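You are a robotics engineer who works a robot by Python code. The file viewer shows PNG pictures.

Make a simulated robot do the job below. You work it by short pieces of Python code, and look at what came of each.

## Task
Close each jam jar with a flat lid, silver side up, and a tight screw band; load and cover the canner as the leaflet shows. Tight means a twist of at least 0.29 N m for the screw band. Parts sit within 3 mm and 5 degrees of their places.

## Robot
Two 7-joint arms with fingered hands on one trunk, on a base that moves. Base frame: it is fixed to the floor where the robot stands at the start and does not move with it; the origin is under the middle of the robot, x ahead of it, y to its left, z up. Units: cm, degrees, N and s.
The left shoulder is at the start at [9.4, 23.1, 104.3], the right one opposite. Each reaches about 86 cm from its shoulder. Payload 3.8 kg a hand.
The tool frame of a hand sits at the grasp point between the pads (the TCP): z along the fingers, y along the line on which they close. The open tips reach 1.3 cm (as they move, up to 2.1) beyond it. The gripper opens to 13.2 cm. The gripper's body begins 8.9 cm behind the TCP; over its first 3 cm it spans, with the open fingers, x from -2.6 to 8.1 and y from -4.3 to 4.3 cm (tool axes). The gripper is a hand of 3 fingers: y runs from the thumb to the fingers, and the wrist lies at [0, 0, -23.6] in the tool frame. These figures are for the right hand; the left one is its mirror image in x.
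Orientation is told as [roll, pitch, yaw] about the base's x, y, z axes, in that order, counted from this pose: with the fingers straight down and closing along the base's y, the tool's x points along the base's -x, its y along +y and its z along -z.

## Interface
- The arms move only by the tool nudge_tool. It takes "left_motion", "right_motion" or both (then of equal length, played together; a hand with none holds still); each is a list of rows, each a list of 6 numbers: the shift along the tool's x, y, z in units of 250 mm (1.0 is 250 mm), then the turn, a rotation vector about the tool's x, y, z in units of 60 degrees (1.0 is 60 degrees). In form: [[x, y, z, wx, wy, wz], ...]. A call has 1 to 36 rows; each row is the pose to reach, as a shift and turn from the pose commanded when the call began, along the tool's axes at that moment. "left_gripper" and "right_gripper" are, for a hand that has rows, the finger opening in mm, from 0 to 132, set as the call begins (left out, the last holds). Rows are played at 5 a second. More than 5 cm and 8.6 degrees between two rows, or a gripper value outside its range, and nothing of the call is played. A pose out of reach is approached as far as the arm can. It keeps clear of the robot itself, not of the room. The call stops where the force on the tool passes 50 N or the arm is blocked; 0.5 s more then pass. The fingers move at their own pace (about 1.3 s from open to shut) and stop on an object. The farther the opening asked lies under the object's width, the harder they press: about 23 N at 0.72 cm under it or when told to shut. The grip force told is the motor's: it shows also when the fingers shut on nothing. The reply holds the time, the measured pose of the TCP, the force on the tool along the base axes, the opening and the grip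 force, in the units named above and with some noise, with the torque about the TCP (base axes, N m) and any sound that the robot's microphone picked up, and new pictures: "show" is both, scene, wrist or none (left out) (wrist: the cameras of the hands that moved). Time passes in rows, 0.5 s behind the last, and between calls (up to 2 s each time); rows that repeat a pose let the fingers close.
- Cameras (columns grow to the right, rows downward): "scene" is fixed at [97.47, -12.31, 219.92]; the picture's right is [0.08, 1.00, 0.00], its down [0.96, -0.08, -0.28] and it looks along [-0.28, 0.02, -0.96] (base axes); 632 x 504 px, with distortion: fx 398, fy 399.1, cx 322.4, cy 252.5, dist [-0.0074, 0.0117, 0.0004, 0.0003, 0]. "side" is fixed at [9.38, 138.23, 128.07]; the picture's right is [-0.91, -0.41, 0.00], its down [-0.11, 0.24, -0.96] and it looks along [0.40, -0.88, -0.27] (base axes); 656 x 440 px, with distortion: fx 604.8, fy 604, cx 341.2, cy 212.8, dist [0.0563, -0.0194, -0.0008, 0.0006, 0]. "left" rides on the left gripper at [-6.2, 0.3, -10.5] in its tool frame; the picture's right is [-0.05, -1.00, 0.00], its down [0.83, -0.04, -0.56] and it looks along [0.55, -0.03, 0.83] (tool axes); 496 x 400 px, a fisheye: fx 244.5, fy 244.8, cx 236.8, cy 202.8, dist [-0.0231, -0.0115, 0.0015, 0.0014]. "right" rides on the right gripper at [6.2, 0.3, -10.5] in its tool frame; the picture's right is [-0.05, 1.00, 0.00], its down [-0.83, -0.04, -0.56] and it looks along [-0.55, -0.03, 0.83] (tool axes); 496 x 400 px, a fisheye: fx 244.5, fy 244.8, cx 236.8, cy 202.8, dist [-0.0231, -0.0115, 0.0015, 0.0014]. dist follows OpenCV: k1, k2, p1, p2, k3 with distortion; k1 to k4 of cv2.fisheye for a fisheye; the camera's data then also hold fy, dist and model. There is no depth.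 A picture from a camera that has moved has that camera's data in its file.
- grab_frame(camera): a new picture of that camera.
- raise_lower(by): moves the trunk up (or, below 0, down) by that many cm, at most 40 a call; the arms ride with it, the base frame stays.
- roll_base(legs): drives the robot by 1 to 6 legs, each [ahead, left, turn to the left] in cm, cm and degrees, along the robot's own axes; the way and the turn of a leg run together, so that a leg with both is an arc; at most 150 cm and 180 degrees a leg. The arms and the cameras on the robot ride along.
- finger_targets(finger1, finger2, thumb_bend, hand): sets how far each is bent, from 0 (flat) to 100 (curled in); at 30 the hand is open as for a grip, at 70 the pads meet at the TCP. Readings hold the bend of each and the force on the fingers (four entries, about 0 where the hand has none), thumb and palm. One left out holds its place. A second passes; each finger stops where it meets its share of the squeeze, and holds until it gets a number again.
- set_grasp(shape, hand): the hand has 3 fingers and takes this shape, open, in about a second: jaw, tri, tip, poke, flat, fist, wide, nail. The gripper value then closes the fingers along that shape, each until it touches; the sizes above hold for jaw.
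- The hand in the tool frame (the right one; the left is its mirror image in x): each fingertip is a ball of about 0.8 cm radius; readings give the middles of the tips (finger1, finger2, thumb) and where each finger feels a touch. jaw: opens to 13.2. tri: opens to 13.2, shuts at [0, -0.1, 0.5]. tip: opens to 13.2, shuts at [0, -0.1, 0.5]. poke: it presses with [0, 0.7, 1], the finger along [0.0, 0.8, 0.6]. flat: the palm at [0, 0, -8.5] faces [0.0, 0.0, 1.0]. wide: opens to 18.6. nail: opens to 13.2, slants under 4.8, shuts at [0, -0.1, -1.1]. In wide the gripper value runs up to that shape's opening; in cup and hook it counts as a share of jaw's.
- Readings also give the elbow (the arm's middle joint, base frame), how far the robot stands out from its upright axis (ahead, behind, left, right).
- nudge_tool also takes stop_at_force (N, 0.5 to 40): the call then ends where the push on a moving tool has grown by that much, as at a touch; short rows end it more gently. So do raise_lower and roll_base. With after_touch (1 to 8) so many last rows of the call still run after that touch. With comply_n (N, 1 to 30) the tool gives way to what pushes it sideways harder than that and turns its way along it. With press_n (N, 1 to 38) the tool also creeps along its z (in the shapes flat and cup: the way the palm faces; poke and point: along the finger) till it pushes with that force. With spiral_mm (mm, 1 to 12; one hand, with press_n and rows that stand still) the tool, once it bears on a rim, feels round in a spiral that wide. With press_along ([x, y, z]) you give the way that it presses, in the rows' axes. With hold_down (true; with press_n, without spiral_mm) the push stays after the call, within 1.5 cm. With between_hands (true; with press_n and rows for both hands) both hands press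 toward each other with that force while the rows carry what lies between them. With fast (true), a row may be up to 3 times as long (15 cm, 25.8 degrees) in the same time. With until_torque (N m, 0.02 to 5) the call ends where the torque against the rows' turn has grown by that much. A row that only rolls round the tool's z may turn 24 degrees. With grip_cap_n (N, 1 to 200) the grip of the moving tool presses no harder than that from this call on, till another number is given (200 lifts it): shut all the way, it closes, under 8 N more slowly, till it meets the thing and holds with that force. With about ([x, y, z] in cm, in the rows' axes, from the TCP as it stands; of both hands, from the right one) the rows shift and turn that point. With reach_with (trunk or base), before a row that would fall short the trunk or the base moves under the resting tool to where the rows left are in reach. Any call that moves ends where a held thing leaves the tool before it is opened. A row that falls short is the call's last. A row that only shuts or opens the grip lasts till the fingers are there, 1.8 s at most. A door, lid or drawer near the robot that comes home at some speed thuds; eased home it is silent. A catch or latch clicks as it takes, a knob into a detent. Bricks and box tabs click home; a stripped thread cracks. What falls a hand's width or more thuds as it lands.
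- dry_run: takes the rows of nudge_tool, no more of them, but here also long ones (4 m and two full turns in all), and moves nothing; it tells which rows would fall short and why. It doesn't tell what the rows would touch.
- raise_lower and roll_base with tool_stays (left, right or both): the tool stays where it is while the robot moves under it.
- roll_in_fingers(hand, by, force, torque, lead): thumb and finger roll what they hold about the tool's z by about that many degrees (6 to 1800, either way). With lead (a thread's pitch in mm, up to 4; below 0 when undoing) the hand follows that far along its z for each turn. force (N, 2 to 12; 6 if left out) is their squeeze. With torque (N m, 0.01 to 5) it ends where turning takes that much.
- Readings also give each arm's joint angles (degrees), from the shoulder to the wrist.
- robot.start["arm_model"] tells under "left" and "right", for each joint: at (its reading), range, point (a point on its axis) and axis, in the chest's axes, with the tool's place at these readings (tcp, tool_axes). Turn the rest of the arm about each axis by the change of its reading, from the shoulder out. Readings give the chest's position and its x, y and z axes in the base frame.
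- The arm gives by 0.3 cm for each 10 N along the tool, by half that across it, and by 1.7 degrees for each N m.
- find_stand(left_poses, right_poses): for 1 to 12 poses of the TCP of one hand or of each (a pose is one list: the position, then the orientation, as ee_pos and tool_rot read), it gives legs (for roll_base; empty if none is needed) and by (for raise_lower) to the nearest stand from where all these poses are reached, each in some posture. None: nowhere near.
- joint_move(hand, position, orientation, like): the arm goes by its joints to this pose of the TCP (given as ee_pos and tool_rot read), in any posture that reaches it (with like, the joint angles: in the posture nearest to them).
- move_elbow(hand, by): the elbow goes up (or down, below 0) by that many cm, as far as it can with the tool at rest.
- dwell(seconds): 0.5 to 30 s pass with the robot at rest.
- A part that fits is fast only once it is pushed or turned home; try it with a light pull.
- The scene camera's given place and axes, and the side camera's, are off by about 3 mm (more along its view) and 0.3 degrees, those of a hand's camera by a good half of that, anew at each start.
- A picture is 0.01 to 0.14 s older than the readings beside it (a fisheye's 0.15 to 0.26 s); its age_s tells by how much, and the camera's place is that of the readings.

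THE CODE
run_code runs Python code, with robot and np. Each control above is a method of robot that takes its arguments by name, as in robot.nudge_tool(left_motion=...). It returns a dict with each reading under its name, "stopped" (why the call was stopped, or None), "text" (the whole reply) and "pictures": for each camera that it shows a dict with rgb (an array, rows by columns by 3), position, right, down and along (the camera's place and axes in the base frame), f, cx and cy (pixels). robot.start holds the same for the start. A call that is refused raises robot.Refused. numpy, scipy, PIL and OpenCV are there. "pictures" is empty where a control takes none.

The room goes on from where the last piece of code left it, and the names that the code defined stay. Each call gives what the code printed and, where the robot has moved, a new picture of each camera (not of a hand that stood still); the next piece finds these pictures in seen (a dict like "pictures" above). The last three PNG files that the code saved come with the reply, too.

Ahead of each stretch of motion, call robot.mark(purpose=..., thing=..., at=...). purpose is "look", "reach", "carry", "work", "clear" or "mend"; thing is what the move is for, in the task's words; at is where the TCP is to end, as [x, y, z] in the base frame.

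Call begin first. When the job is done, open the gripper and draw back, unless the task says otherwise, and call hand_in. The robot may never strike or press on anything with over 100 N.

Request:
begin()

```text
The code runs in /workdir/runs/start0.
time_s: 0.0
left_ee_pos: [46.66, 25.91, 111.57]
left_tool_rot: [0.0, 0.1, 0.0]
left_wrist_force: [0.4, 0.8, 0.0]
left_wrist_torque: [-0.02, -0.03, -0.02]
left_opening: 13.17
left_finger_force: 0.1
left_shape: jaw
left_bend: [30.0, 30.0, 30.0]
left_finger forces: [0.0, 0.0, 0.0, 0.0, 0.0, 0.1]
left_fingertips: [[-1.22, 7.44, 0.5], [1.25, 7.41, 0.5], [0.03, -7.55, 0.4]]
left_joint angles: [156.6, 78.9, -86.1, 89.0, -58.4, 115.2, -40.9]
left_elbow: [27.54, 44.03, 121.17]
right_ee_pos: [36.36, -7.66, 109.17]
right_tool_rot: [0.0, 0.0, 0.0]
right_wrist_force: [0.6, 0.5, -0.6]
right_wrist_torque: [0.02, -0.03, 0.0]
right_opening: 13.2
right_finger_force: 0.1
right_shape: jaw
right_bend: [30.0, 30.0, 30.0]
right_finger forces: [0.0, 0.1, 0.0, 0.0, 0.0, 0.0]
right_fingertips: [[1.23, 7.41, 0.48], [-1.16, 7.36, 0.51], [0.04, -7.52, 0.38]]
right_joint angles: [141.5, 55.4, -52.7, 105.2, 126.5, -115.2, 5.3]
right_elbow: [36.23, -34.05, 118.38]
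trunk travel left (down, up): [-32.5, 15.7]
robot x, y, heading: [-0.11, 0.11, 0.2]
stands out: [55.4, 28.3, 51.0, 40.9]
chest position: [5.13, -0.11, 102.48]
chest axes: [[0.8578, 0.0, -0.514], [0.0, 1.0, 0.0], [0.514, 0.0, 0.8578]]
at 0 s; pictures: scene, right, left, side
```

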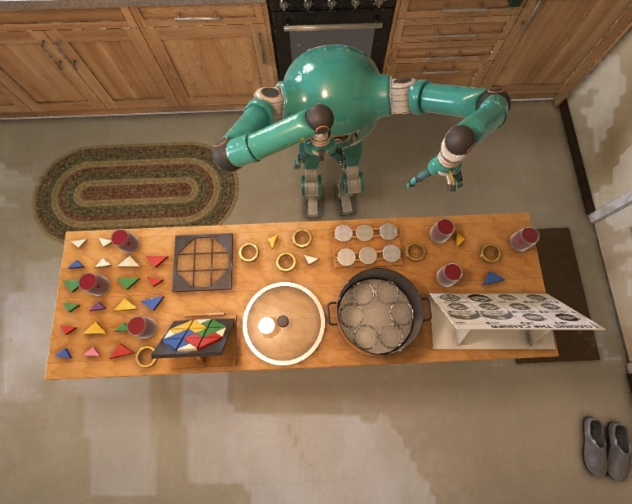

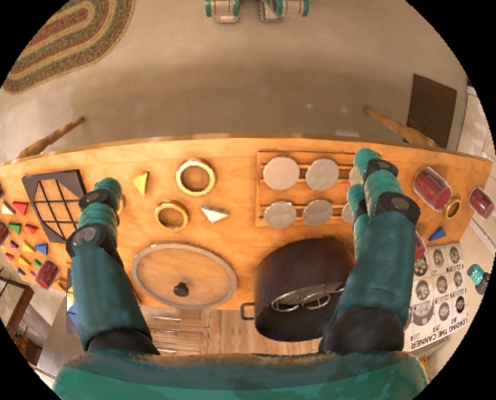

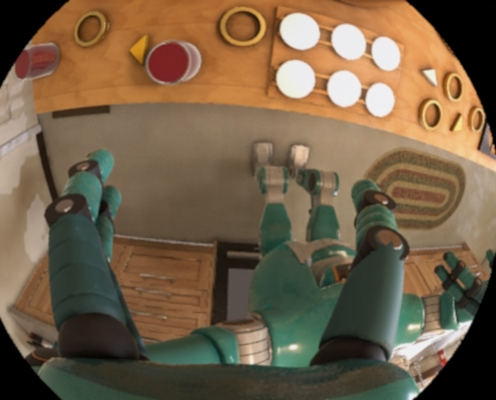

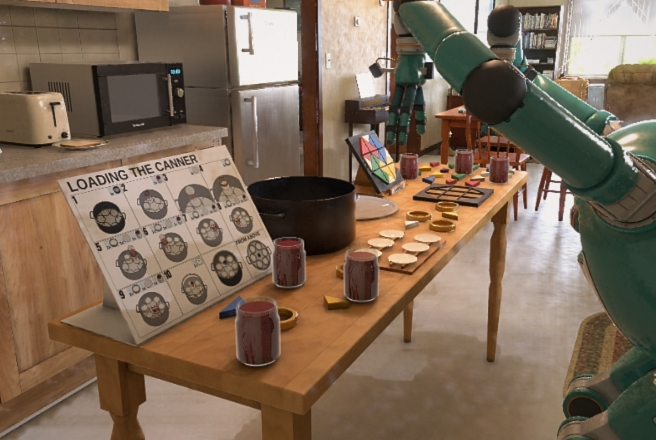

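```python
import cv2, json
from PIL import Image
P=robot.start['pictures']
for k,v in P.items():
    print(k,{a:(b if a!='rgb' else b.shape) for a,b in v.items()})
print({k:v for k,v in robot.start.items() if k not in('pictures','text')})
def crop(img,x0,y0,x1,y1,s,name):
    c=img[y0:y1,x0:x1]
    c=cv2.resize(c,None,fx=s,fy=s,interpolation=cv2.INTER_CUBIC)
    Image.fromarray(c).save(name)
crop(P['side']['rgb'],50,135,290,355,5,'a.png')
crop(P['scene']['rgb'],30,200,330,390,4,'b.png')
crop(P['scene']['rgb'],310,200,620,390,4,'c.png')
```

```text
scene {'position': array([ 97.47, -12.31, 219.92]), 'right': array([0.0806, 0.9967, 0.    ]), 'down': array([ 0.9561, -0.0773, -0.2828]), 'along': array([-0.2819,  0.0228, -0.9592]), 'f': 398.0, 'cx': 322.4, 'cy': 252.5, 'fy': 399.1, 'dist': array([-0.0074,  0.0117,  0.0004,  0.0003,  0.    ]), 'model': 'radial', 'age_s': 0.076, 'rgb': (504, 632, 3)}
right {'position': array([ 30.11,  -7.36, 119.77]), 'right': array([0.0538, 0.9986, 0.0012]), 'down': array([ 0.8309, -0.0454,  0.5545]), 'along': array([ 0.5538, -0.0289, -0.8321]), 'f': 244.5, 'cx': 236.8, 'cy': 202.8, 'fy': 244.8, 'dist': array([-0.0231, -0.0115,  0.0015,  0.0014]), 'model': 'fisheye', 'age_s': 0.178, 'rgb': (400, 496, 3)}
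left {'position': array([ 52.83,  26.14, 121.98]), 'right': array([ 5.160e-02, -9.987e-01,  2.000e-04]), 'down': array([-0.831 , -0.0429,  0.5546]), 'along': array([-0.5539, -0.0288, -0.8322]), 'f': 244.5, 'cx': 236.8, 'cy': 202.8, 'fy': 244.8, 'dist': array([-0.0231, -0.0115,  0.0015,  0.0014]), 'model': 'fisheye', 'age_s': 0.185, 'rgb': (400, 496, 3)}
side {'position': array([  9.38, 138.23, 128.07]), 'right': array([-0.91  , -0.4147,  0.    ]), 'down': array([-0.111 ,  0.2436, -0.9635]), 'along': array([ 0.3996, -0.8767, -0.2677]), 'f': 604.8, 'cx': 341.2, 'cy': 212.8, 'fy': 604.0, 'dist': array([ 0.0563, -0.0194, -0.0008,  0.0006,  0.    ]), 'model': 'radial', 'age_s': 0.075, 'rgb': (440, 656, 3)}
{'stopped': None, 'time_s': 0.0, 'left_ee_pos': [46.66, 25.91, 111.57], 'left_tool_rot': [0.0, 0.1, 0.0], 'left_wrist_force': [0.4, 0.8, 0.0], 'left_wrist_torque': [-0.02, -0.03, -0.02], 'left_opening': 13.17, 'left_finger_force': 0.1, 'left_shape': 'jaw', 'left_bend': [30.0, 30.0, 30.0], 'left_finger forces': [0.0, 0.0, 0.0, 0.0, 0.0, 0.1], 'left_fingertips': [[-1.22, 7.44, 0.5], [1.25, 7.41, 0.5], [0.03, -7.55, 0.4]], 'left_joint angles': [156.6, 78.9, -86.1, 89.0, -58.4, 115.2, -40.9], 'left_elbow': [27.54, 44.03, 121.17], 'right_ee_pos': [36.36, -7.66, 109.17], 'right_tool_rot': [0.0, 0.0, 0.0], 'right_wrist_force': [0.6, 0.5, -0.6], 'right_wrist_torque': [0.02, -0.03, 0.0], 'right_opening': 13.2, 'right_finger_force': 0.1, 'right_shape': 'jaw', 'right_bend': [30.0, 30.0, 30.0], 'right_finger forces': [0.0, 0.1, 0.0, 0.0, 0.0, 0.0], 'right_fingertips': [[1.23, 7.41, 0.48], [-1.16, 7.36, 0.51], [0.04, -7.52, 0.38]], 'right_joint angles': [141.5, 55.4, -52.7, 105.2, 126.5, -115.2, 5.3], 'right_elbow': [36.23, -34.05, 118.38], 'trunk travel left (down, up)': [-32.5, 15.7],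 'robot x, y, heading': [-0.11, 0.11, 0.2], 'stands out': [55.4, 28.3, 51.0, 40.9], 'chest position': [5.13, -0.11, 102.48], 'chest axes': [[0.8578, 0.0, -0.514], [0.0, 1.0, 0.0], [0.514, 0.0, 0.8578]], 'arm_model': {'left': {'at': [156.6, 78.91, -86.06, 88.96, -58.35, 115.16, -40.87], 'range': [[-66.0, 170.0], [-23.0, 147.0], [-147.0, 147.0], [2.0, 144.0], [-164.0, 164.0], [-115.0, 115.0], [-172.0, 172.0]], 'point': [[2.0, 17.39, 0.0], [2.81, 23.13, 3.74], [4.63, 30.03, 10.27], [9.72, 44.05, 27.46], [13.01, 39.68, 35.79], [18.87, 25.82, 49.33], [21.7, 25.82, 44.61]], 'axis': [[0.0, -0.9553, -0.2955], [-0.9178, -0.1173, 0.3794], [-0.1881, -0.7129, -0.6756], [0.9396, 0.0696, -0.335], [-0.2892, 0.6848, -0.6689], [0.6487, 0.654, 0.3892], [-0.5142, -0.0003, 0.8577]], 'slides': [False, False, False, False, False, False, False], 'tcp': [31.02, 25.83, 29.06], 'tool_axes': [[-0.8577, 0.0004, -0.5142], [0.0002, 1.0, 0.0004], [0.5142, 0.0003, -0.8577]]}, 'right': {'at': [141.47, 55.43, -52.73, 105.17, 126.55, -115.17, 5.26], 'range': [[-66.0, 170.0], [-23.0, 147.0], [-147.0, 147.0], [2.0, 144.0], [-164.0, 164.0], [-115.0, 115.0], [-172.0, 172.0]], 'point': [[2.0, -17.39, 0.0], [3.27, -23.22, 3.47], [8.0, -27.18, 10.92], [18.55, -34.0, 29.9], [17.07, -25.95, 35.6], [11.22, -7.71, 42.15], [14.05, -7.71, 37.43]], 'axis': [[0.0, -0.9553, 0.2955], [0.7823, -0.1841, -0.5951], [0.4893, -0.4098, 0.7699], [-0.856, -0.3945, 0.334], [-0.289, 0.901, 0.3234], [0.854, 0.09, 0.5124], [0.5144, 0.0009, -0.8576]], 'slides': [False, False, False, False, False, False, False], 'tcp': [23.37, -7.69, 21.88], 'tool_axes': [[-0.8576, 0.0016, -0.5144], [0.0009, 1.0, 0.0016], [0.5144, 0.0009, -0.8576]]}}}
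at 0 s; pictures: a.png, b.png, c.png
```

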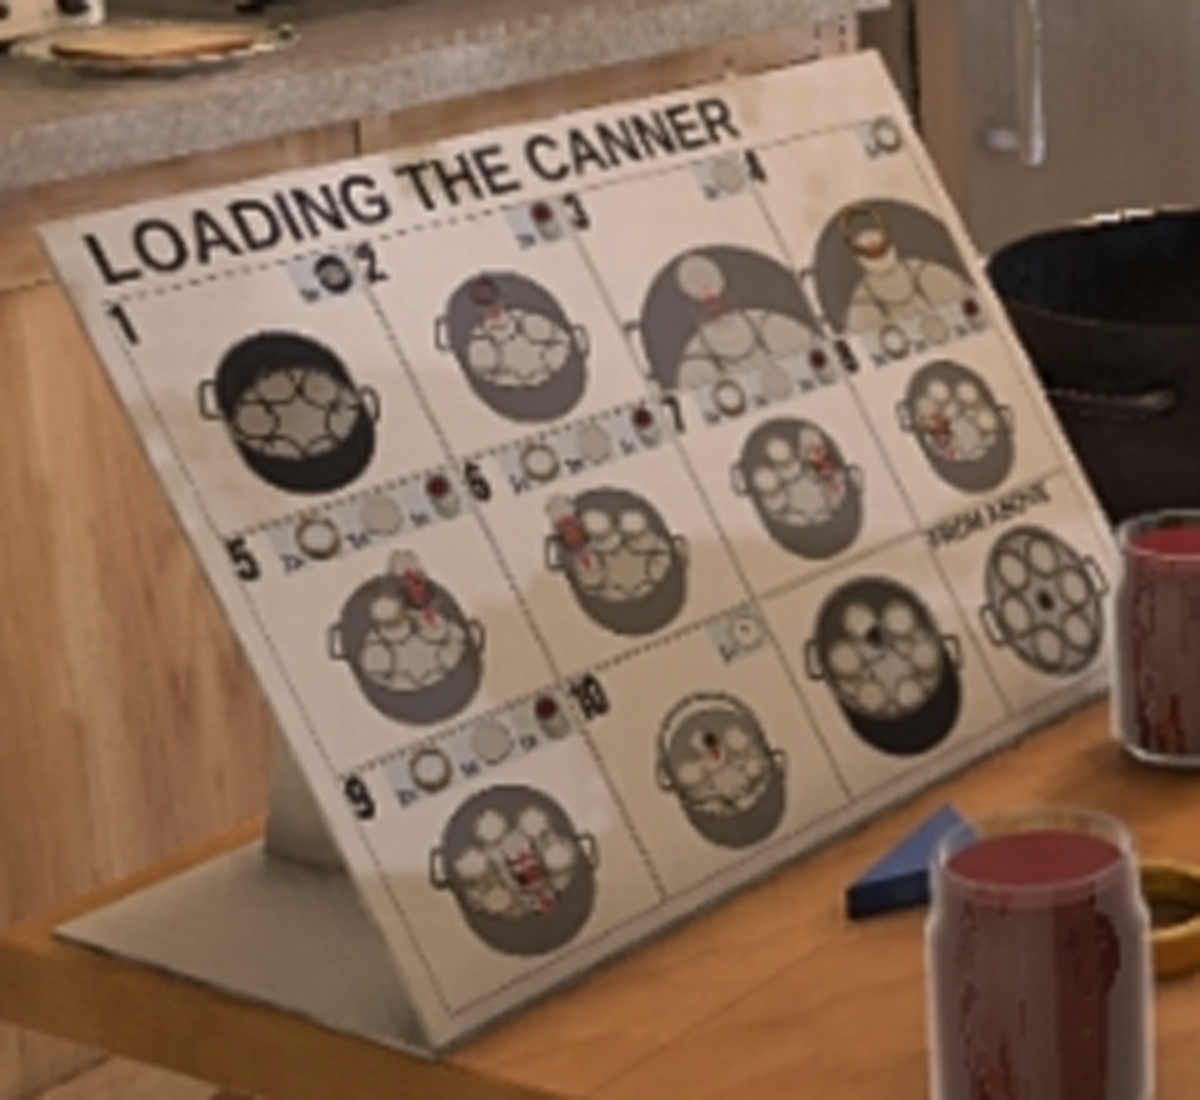

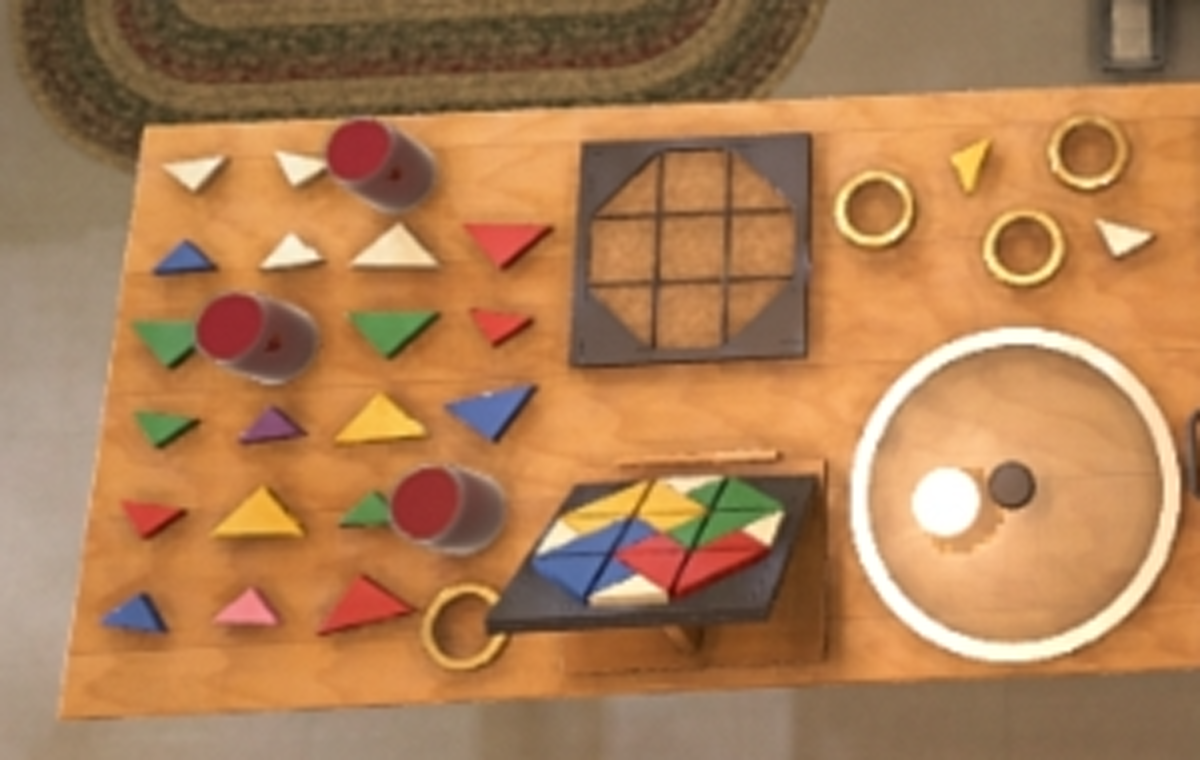

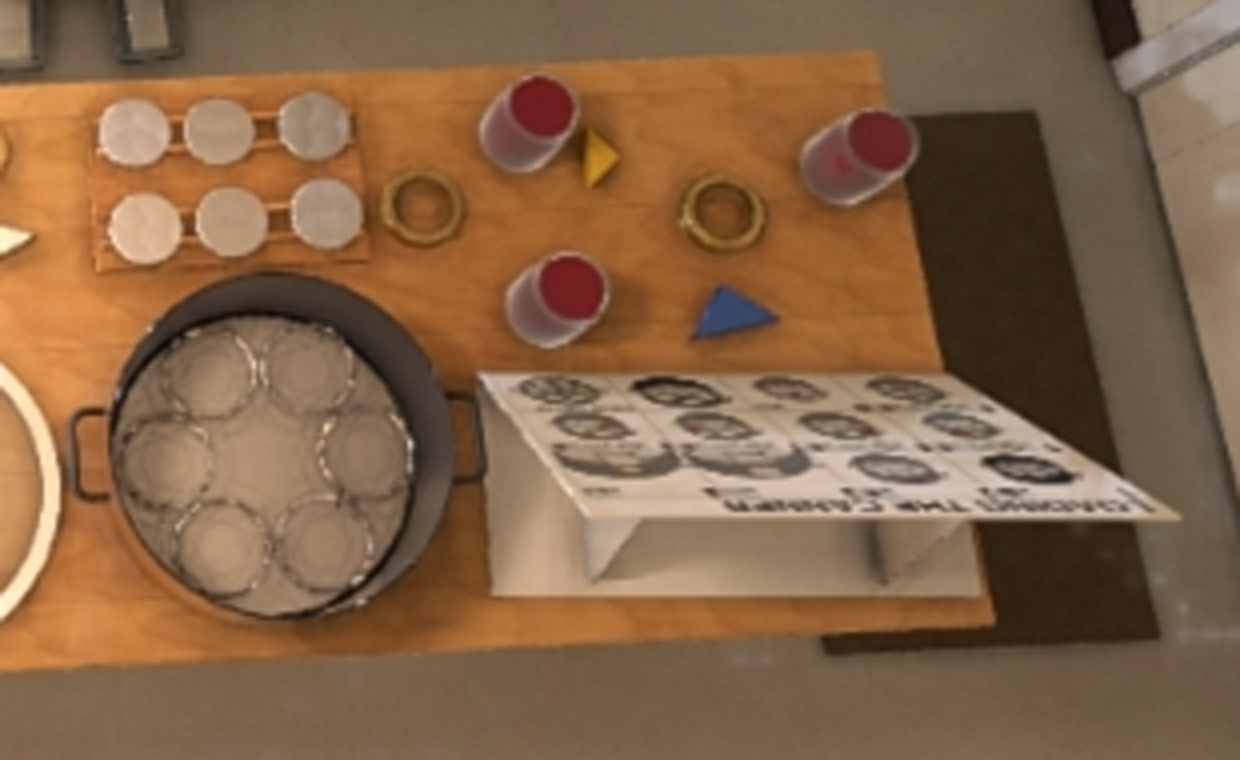

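```python
def gf(cam):
    r=robot.grab_frame(camera=cam)
    return r['pictures'][cam]
def avg(cam,n=12):
    ps=[gf(cam) for i in range(n)]
    p=dict(ps[-1]); p['rgbf']=np.mean([q['rgb'].astype(np.float32) for q in ps],0); p['rgb']=p['rgbf'].round().astype(np.uint8)
    return p
r=robot.grab_frame(camera='side'); print(r['text'])
S0={c:avg(c,12) for c in ['side','scene','left','right']}
print(robot.grab_frame(camera='side')['text'])
src=np.float32([[57.8,180.4],[225,145],[274.5,251],[137,345.5]])
crop(S0['side']['rgb'],50,135,300,355,5,'a.png')
```

```text
taken
taken
at 0 s; pictures: a.png
```

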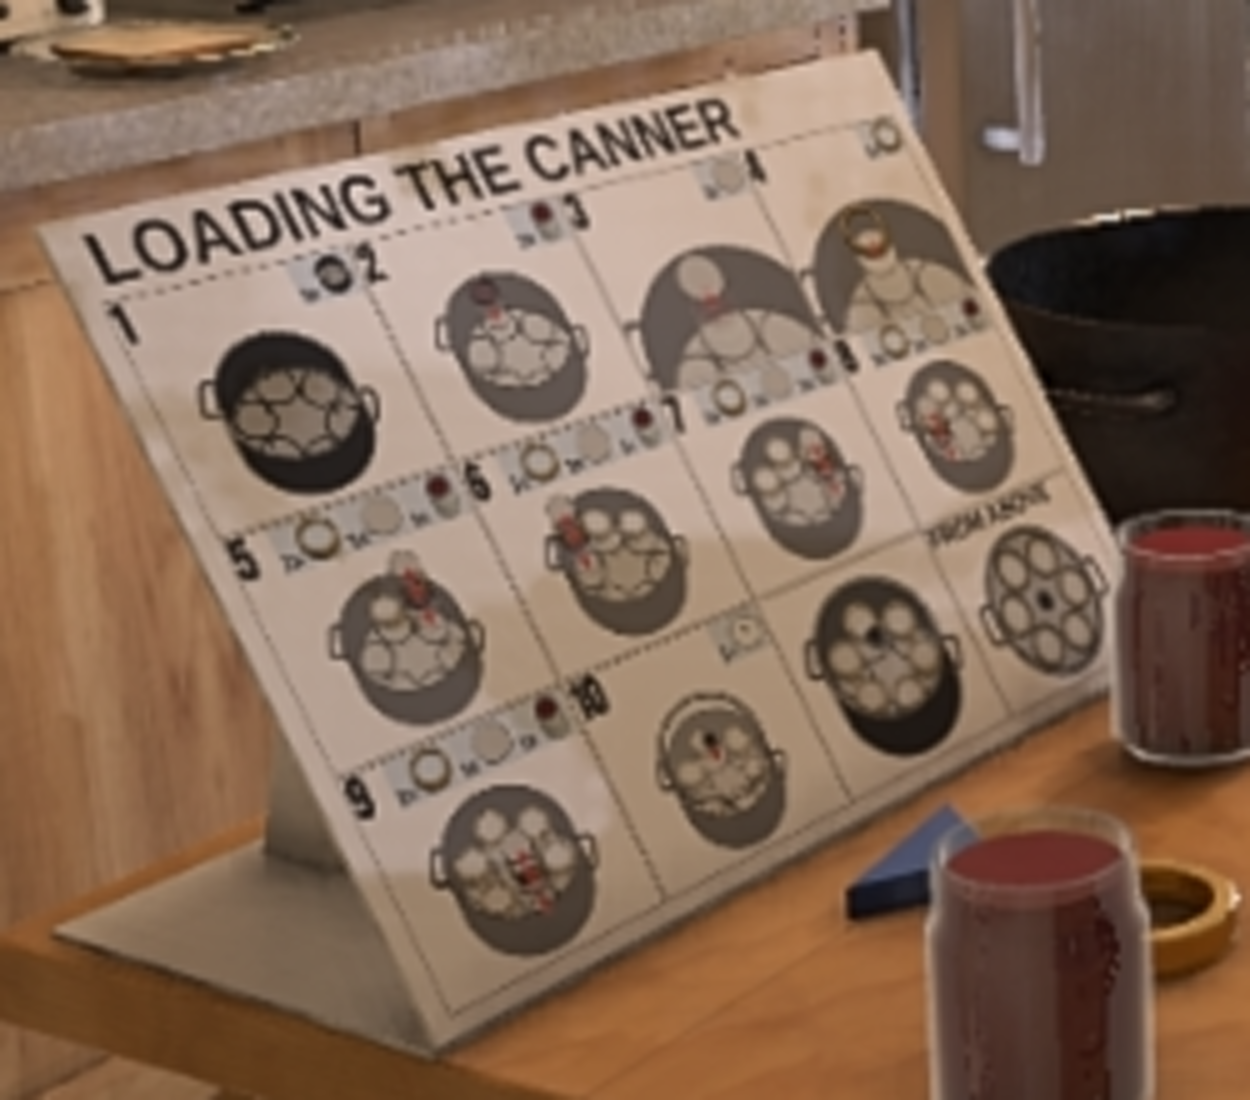

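```python
from scipy.spatial.transform import Rotation as Rot
from scipy.optimize import least_squares
def Kmat(p): return np.array([[p['f'],0,p['cx']],[0,p['fy'],p['cy']],[0,0,1.]])
def Rc(p): return np.array([p['right'],p['down'],p['along']],float)
def proj(p,X):
    X=np.atleast_2d(np.array(X,float)); Y=(X-p['position'])@Rc(p).T
    d=np.array(p['dist'],float)
    if p['model']=='fisheye':
        r=np.hypot(Y[:,0],Y[:,1]); th=np.arctan2(r,Y[:,2])
        td=th*(1+d[0]*th**2+d[1]*th**4+d[2]*th**6+d[3]*th**8)
        s=td/np.maximum(r,1e-9); x=Y[:,0]*s; y=Y[:,1]*s
    else:
        a=Y[:,0]/Y[:,2]; b=Y[:,1]/Y[:,2]; r2=a*a+b*b
        k=1+d[0]*r2+d[1]*r2**2+d[4]*r2**3
        x=a*k+2*d[2]*a*b+d[3]*(r2+2*a*a); y=b*k+d[2]*(r2+2*b*b)+2*d[3]*a*b
    return np.stack([x*p['f']+p['cx'],y*p['fy']+p['cy']],1)
def ray(p,uv):
    uv=np.atleast_2d(np.array(uv,float)); d=np.array(p['dist'],float)
    if p['model']=='fisheye':
        x=(uv[:,0]-p['cx'])/p['f']; y=(uv[:,1]-p['cy'])/p['fy']; td=np.hypot(x,y); th=td.copy()
        for i in range(20): th=td/(1+d[0]*th**2+d[1]*th**4+d[2]*th**6+d[3]*th**8)
        s=np.sin(th)/np.maximum(td,1e-9); Y=np.stack([x*s,y*s,np.cos(th)],1)
    else:
        n=cv2.undistortPoints(uv.reshape(-1,1,2),Kmat(p),d).reshape(-1,2); Y=np.c_[n,np.ones(len(n))]
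    D=Y@Rc(p); return D/np.linalg.norm(D,axis=1,keepdims=True)
def onz(p,uv,z):
    D=ray(p,uv); t=(z-p['position'][2])/D[:,2]; return p['position']+D*t[:,None]
def tri(obs):
    A=np.zeros((3,3)); b=np.zeros(3)
    for p,uv in obs:
        d=ray(p,uv)[0]; M=np.eye(3)-np.outer(d,d); A+=M; b+=M@p['position']
    X=np.linalg.solve(A,b)
    return X.round(2),[np.round(proj(p,X)[0]-uv,1) for p,uv in obs]
def ortho(p,z,x0,x1,y0,y1,s,grid=True,step=5):
    # picture: up = +x, left = +y  (as the robot sees it)
    xs=np.arange(x1,x0,-1/s); ys=np.arange(y1,y0,-1/s)
    XX,YY=np.meshgrid(xs,ys,indexing='ij')
    uv=proj(p,np.stack([XX.ravel(),YY.ravel(),np.full(XX.size,z)],1)).astype(np.float32)
    im=cv2.remap(p['rgb'],uv[:,0].reshape(XX.shape),uv[:,1].reshape(XX.shape),cv2.INTER_CUBIC)
    if grid:
        im=im.copy()
        for x in np.arange(np.ceil(x0/step)*step,x1,step):
            r=int(round((x1-x)*s)); cv2.line(im,(0,r),(12,r),(0,255,255),1); cv2.putText(im,'%g'%x,(14,r+4),0,0.4,(0,255,255),1)
            for y in np.arange(np.ceil(y0/step)*step,y1,step):
                c=int(round((y1-y)*s)); cv2.drawMarker(im,(c,r),(0,255,255),cv2.MARKER_CROSS,5,1)
        for y in np.arange(np.ceil(y0/step)*step,y1,step):
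            c=int(round((y1-y)*s)); cv2.putText(im,'%g'%y,(c-8,12),0,0.4,(0,255,255),1)
    return im
def save(im,n): Image.fromarray(im).save(n)
src=np.float32([[50+38/5,135+228/5],[50+876/5,135+48/5],[50+1180/5,135+650/5],[50+437/5,135+1052/5]])
H=cv2.getPerspectiveTransform(src,np.float32([[20,20],[1380,20],[1380,1080],[20,1080]]))
save(cv2.warpPerspective(S0['side']['rgb'],H,(1400,1100),flags=cv2.INTER_LANCZOS4),'a.png')
crop(S0['side']['rgb'],200,130,540,420,4,'b.png')
crop(S0['right']['rgb'],0,120,496,370,3,'c.png')
```

```text
at 0 s; pictures: a.png, b.png, c.png
```

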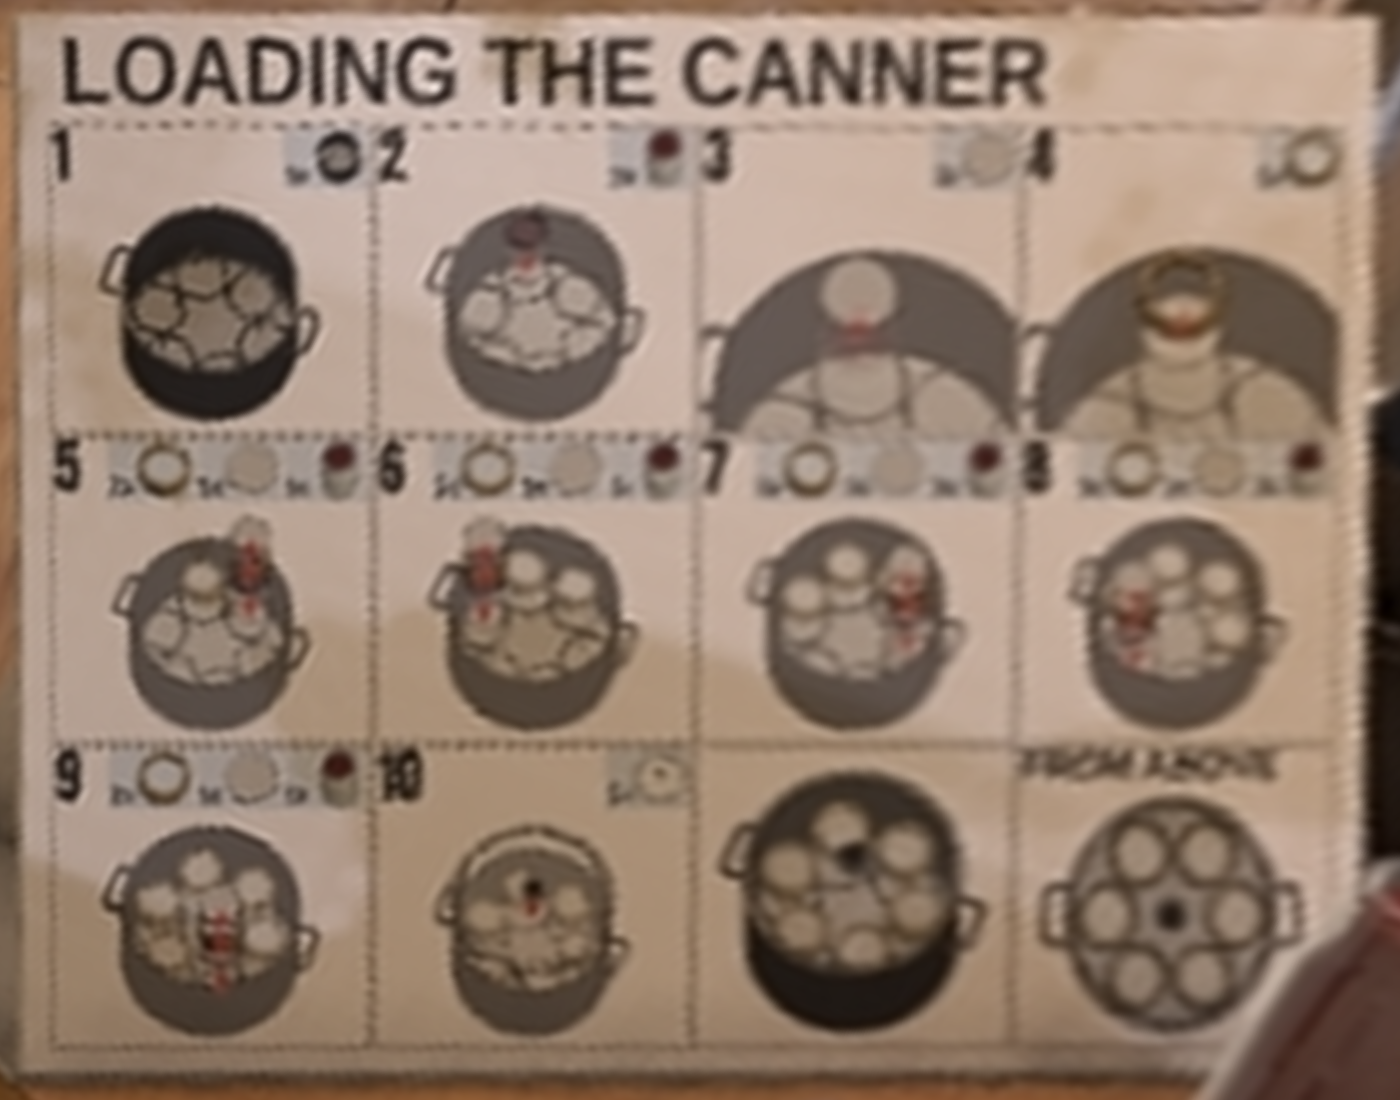

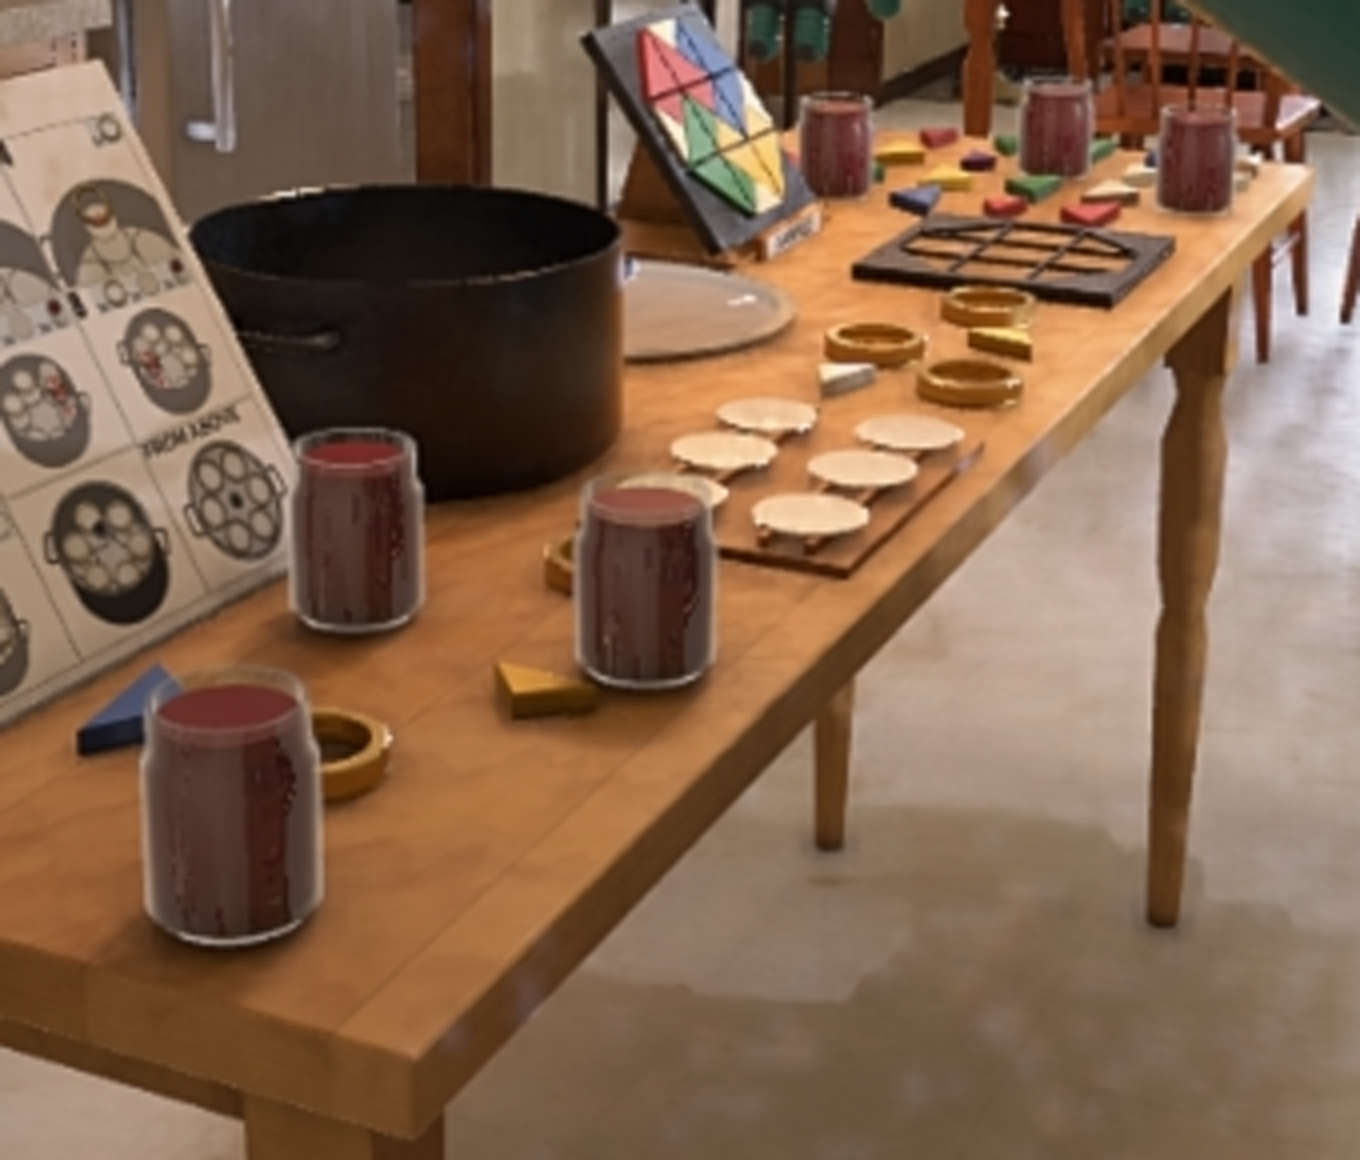

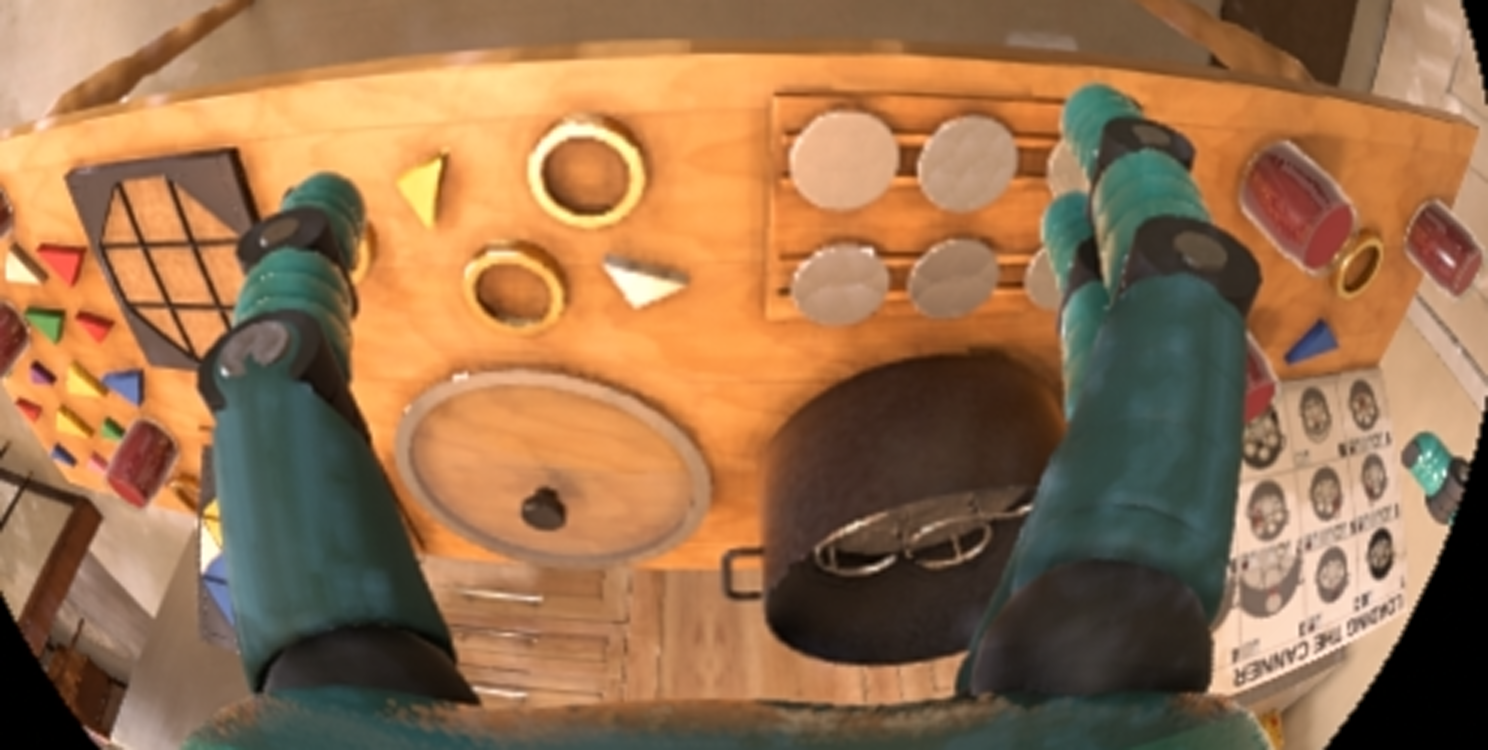

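```python
def px(X,Y,x0,y0,s): return np.array([x0+(X+.5)/s-.5,y0+(Y+.5)/s-.5])
sc,sd,lf,rt=S0['scene'],S0['side'],S0['left'],S0['right']
print('corner',tri([(sc,px(876,50,310,200,4)),(sd,px(415,1055,200,130,4))]))
print('corner R',tri([(sc,px(146,126,30,200,4)),(sd,px(1313,168,200,130,4))]))
print('lid n0',tri([(sc,px(134,132,310,200,4)),(sd,px(909,433,200,130,4)),(rt,px(843,160,0,120,3)),(lf,(379.5,99.5))]))
print('lid n1',tri([(sc,px(219,131,310,200,4)),(sd,px(863,468,200,130,4)),(rt,px(967,162,0,120,3)),(lf,(344,88.5))]))
print('lid n2',tri([(sc,px(314,126,310,200,4)),(sd,px(810,514,200,130,4)),(lf,(295.5,78.5))]))
print('lid f0',tri([(sc,px(145,228,310,200,4)),(sd,px(766,414,200,130,4)),(rt,px(840,284,0,120,3)),(lf,(386,53))]))
print('jam L1',tri([(sc,px(541,105,310,200,4)),(sd,px(648,506,200,130,4)),(lf,(169,61))]))
print('jam L2',tri([(sc,px(572,287,310,200,4)),(sd,px(351,455,200,130,4))]))
print('jam L3',tri([(sc,px(879,141,310,200,4)),(sd,px(227,707,200,130,4))]))
print('knob',tri([(sc,px(1011,485,30,200,4)),(rt,px(543,510,0,120,3))]))
print('band',tri([(sc,px(1088,152,30,200,4)),(rt,px(586,175,0,120,3)),(sd,px(970,375,200,130,4))]))
crop(S0['left']['rgb'],0,0,496,160,3,'a.png')
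crop(S0['scene']['rgb'],315,255,445,365,10,'b.png')
crop(S0['side']['rgb'],220,225,400,375,7,'c.png')
```

```text
corner (array([46.52, 70.21, 79.56]), [array([-0.3, -0.3]), array([-1. ,  0.1])])
corner R (array([  39.99, -103.83,   79.88]), [array([-0.3, -0.8]), array([-0.8,  0.3])])
lid n0 (array([49.71, -0.65, 81.55]), [array([ 0.4, -0.4]), array([-1.5,  1.1]), array([-0.2,  0.3]), array([1.6, 1.8])])
lid n1 (array([50.16,  7.17, 81.57]), [array([ 0.4, -0.6]), array([-1.5,  1.3]), array([-0.1,  0.7]), array([1.9, 1.7])])
lid n2 (array([50.46, 16.02, 81.63]), [array([ 0.7, -0.5]), array([-1.7,  0.9]), array([2.6, 1.5])])
lid f0 (array([58.97, -0.5 , 81.6 ]), [array([ 0.5, -0.3]), array([-1.1,  1.2]), array([-0.4,  1.2]), array([1.3, 2.2])])
jam L1 (array([52.47, 34.88, 88.17]), [array([ 0.8, -0.2]), array([-1.8, -0.1]), array([2.9, 2. ])])
jam L2 (array([69.  , 34.4 , 88.36]), [array([-0.1, -0.1]), array([-0.2,  0. ])])
jam L3 (array([58.18, 63.51, 88.2 ]), [array([-0.1, -0. ]), array([-0.1,  0. ])])
knob (array([ 80.37, -24.54,  83.24]), [array([0.2, 0. ]), array([-0.3, -0. ])])
band (array([ 50.06, -16.11,  81.22]), [array([ 0.1, -1. ]), array([-1. ,  0.3]), array([-1.3,  0.6])])
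at 0 s; pictures: a.png, b.png, c.png
```

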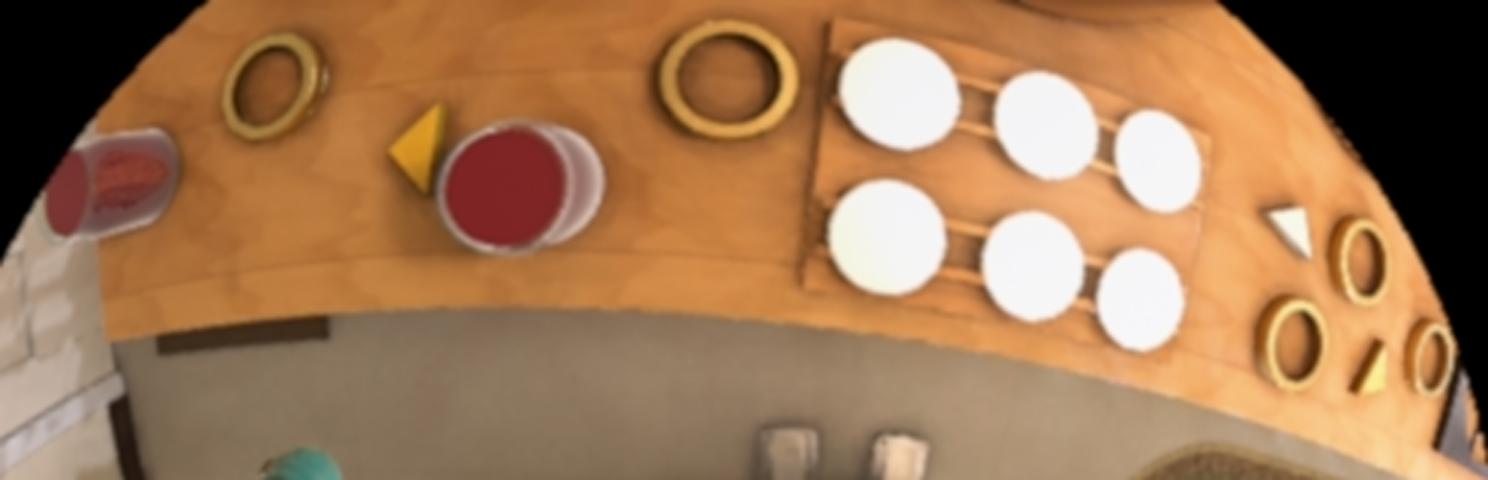

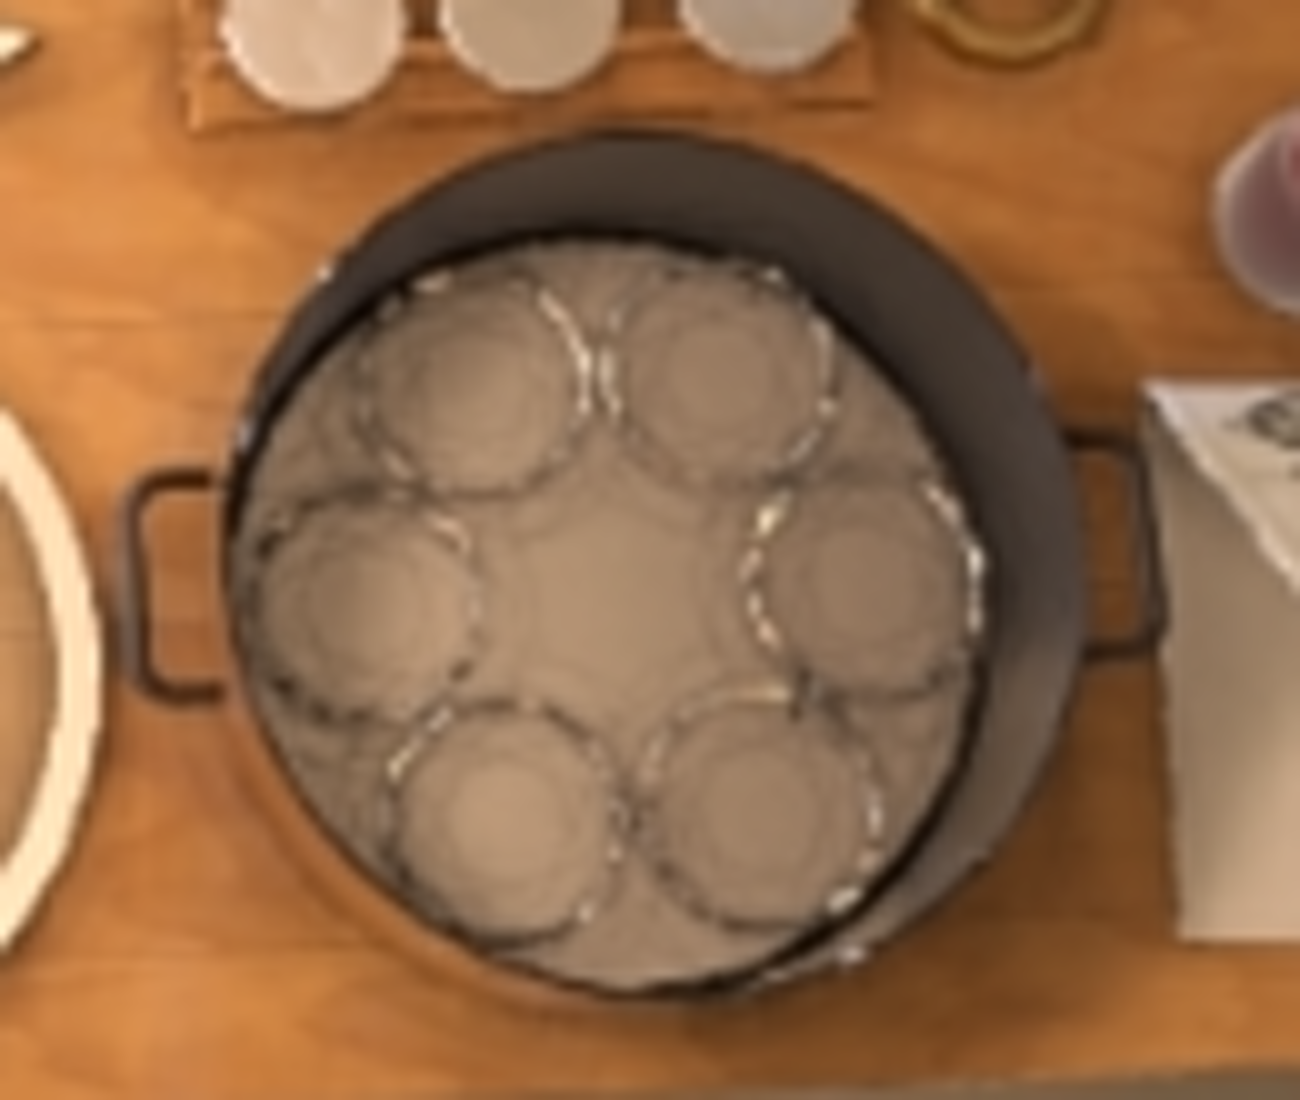

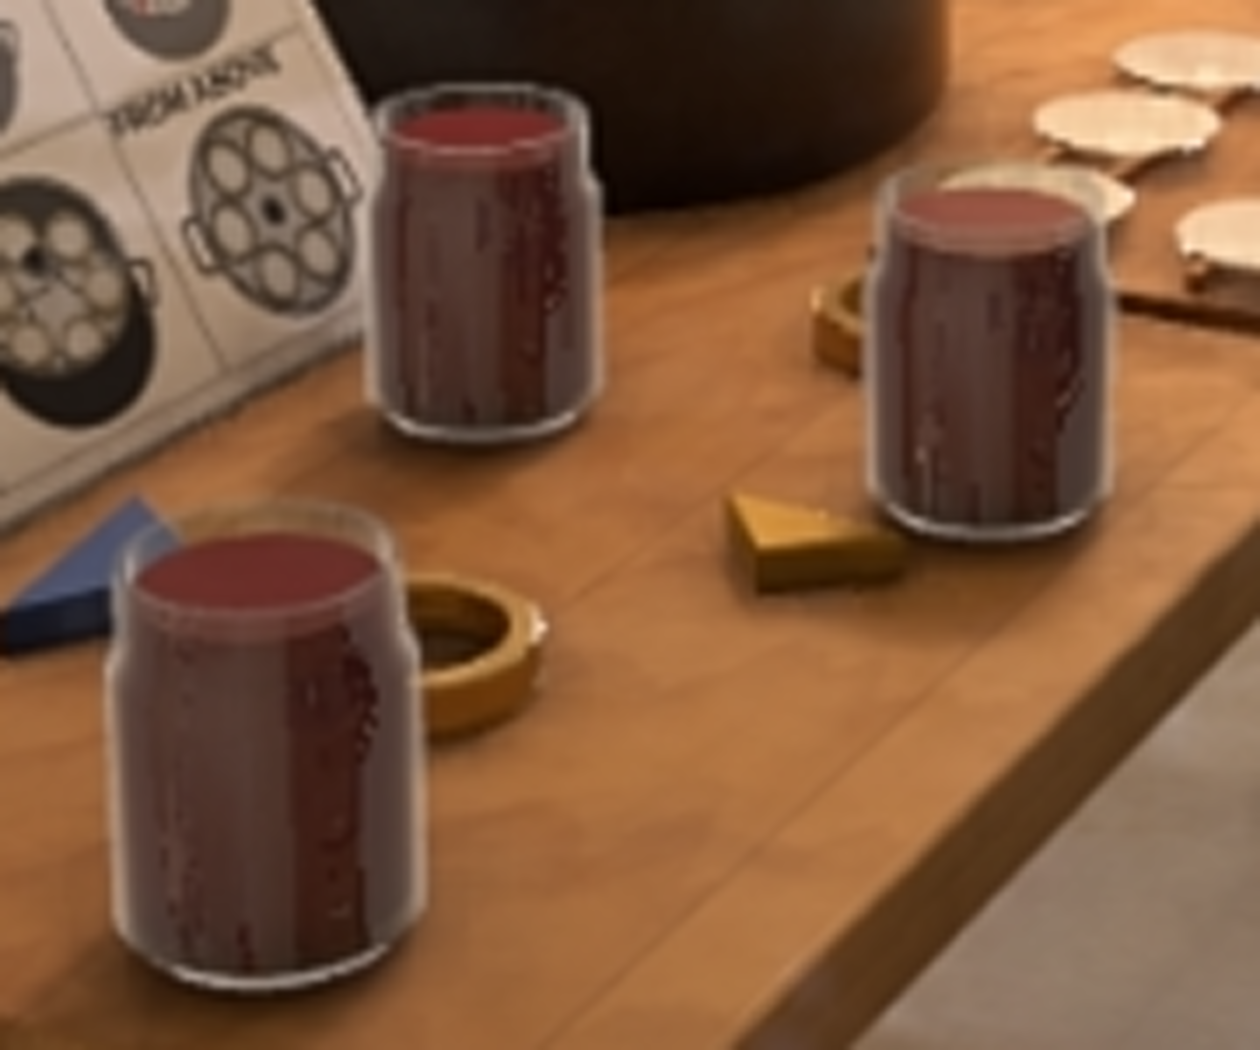

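```python
def circ(c,r,n=90):
    a=np.linspace(0,2*np.pi,n,endpoint=False); return np.stack([c[0]+r*np.cos(a),c[1]+r*np.sin(a),np.full(n,c[2])],1)
def fitc(obs,c0,r0,fixz=None,fixr=None):
    def unpack(q): return np.array([q[0],q[1],fixz if fixz is not None else q[2]]), (fixr if fixr is not None else q[3])
    def res(q):
        c,r=unpack(q); out=[]
        for p,uv in obs:
            C=proj(p,circ(c,r,1440))
            for u in uv: out.append(np.min(np.linalg.norm(C-u,axis=1)))
        return np.array(out+[1e-4*(q[2]-c0[2]),1e-4*(q[3]-r0)])
    s=least_squares(res,[*c0,r0],diff_step=1e-3); c,r=unpack(s.x); return c.round(2),round(r,2),np.abs(s.fun).max().round(2)
def overlay(p,items,box,s,name=None):
    x0,y0,x1,y1=box
    im=cv2.resize(p['rgb'][y0:y1,x0:x1],None,fx=s,fy=s,interpolation=cv2.INTER_CUBIC).copy()
    for c,r in items:
        uv=(proj(p,circ(c,r,48))-[x0,y0]+.5)*s-.5
        for u in uv: cv2.circle(im,(int(round(u[0])),int(round(u[1]))),1,(0,255,0),-1)
    if name: save(im,name)
    return im
rimS=[px(X,Y,315,255,10) for X,Y in [(640,130),(330,268),(222,560),(1085,560),(1035,375),(860,958),(660,1000),(400,905),(850,185)]]
rimD=[px(X,Y,200,130,4) for X,Y in [(188,230),(300,192),(420,184),(560,196),(622,228),(550,270),(420,284),(300,280)]]
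print('rim',fitc([(sc,rimS),(sd,rimD)],[80,12,93],14))
rings={'nr':[(590,380),(540,292),(420,285),(355,390),(400,470),(480,497)],
'nl':[(605,380),(660,270),(770,275),(833,370),(760,485),(640,450)],
'l':[(750,590),(770,512),(930,487),(978,570),(900,700),(770,640)],
'fl':[(650,770),(760,692),(877,815),(840,900),(760,928),(665,870)],
'fr':[(392,770),(440,715),(500,702),(622,820),(590,910),(510,942)],
'r':[(480,600),(455,530),(360,488),(270,540),(290,690),(370,720)]}
for z in (81,84,86):
  for k,v in rings.items():
    X=onz(sc,[px(a,b,315,255,10) for a,b in v],z)
    s=least_squares(lambda q:np.hypot(X[:,0]-q[0],X[:,1]-q[1])-q[2],[*X.mean(0)[:2],4]); print(z,k,s.x.round(2))
print('floor',fitc([(sc,[px(X,Y,315,255,10) for X,Y in [(590,238),(245,520),(985,600),(630,992),(830,330),(880,860),(400,295)]])],[80,12,80.5],14,fixz=80.3))
save(ortho(sc,81.5,38,102,-110,75,8,step=10),'a.png')
crop(S0['right']['rgb'],230,225,360,350,9,'b.png')
```

```text
rim (array([80.5 ,  7.3 , 93.46]), np.float64(13.77), np.float64(1.09))
81 nr [72.56  3.71  4.08]
81 nl [72.87 12.41  4.08]
81 l [80.63 16.59  4.06]
81 fl [88.   11.94  3.97]
81 fr [87.69  3.05  4.09]
81 r [79.93 -0.85  4.01]
84 nr [73.1   3.36  3.99]
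84 nl [73.41 11.87  3.99]
84 l [80.99 15.96  3.97]
84 fl [88.21 11.42  3.88]
84 fr [87.9   2.72  4.  ]
84 r [80.31 -1.1   3.92]
86 nr [73.46  3.13  3.93]
86 nl [73.76 11.52  3.93]
86 l [81.24 15.55  3.91]
86 fl [88.34 11.07  3.82]
86 fr [88.04  2.5   3.94]
86 r [80.56 -1.26  3.86]
floor (array([80.53,  7.54, 80.3 ]), np.float64(12.97), np.float64(1.0))
at 0 s; pictures: a.png, b.png
```

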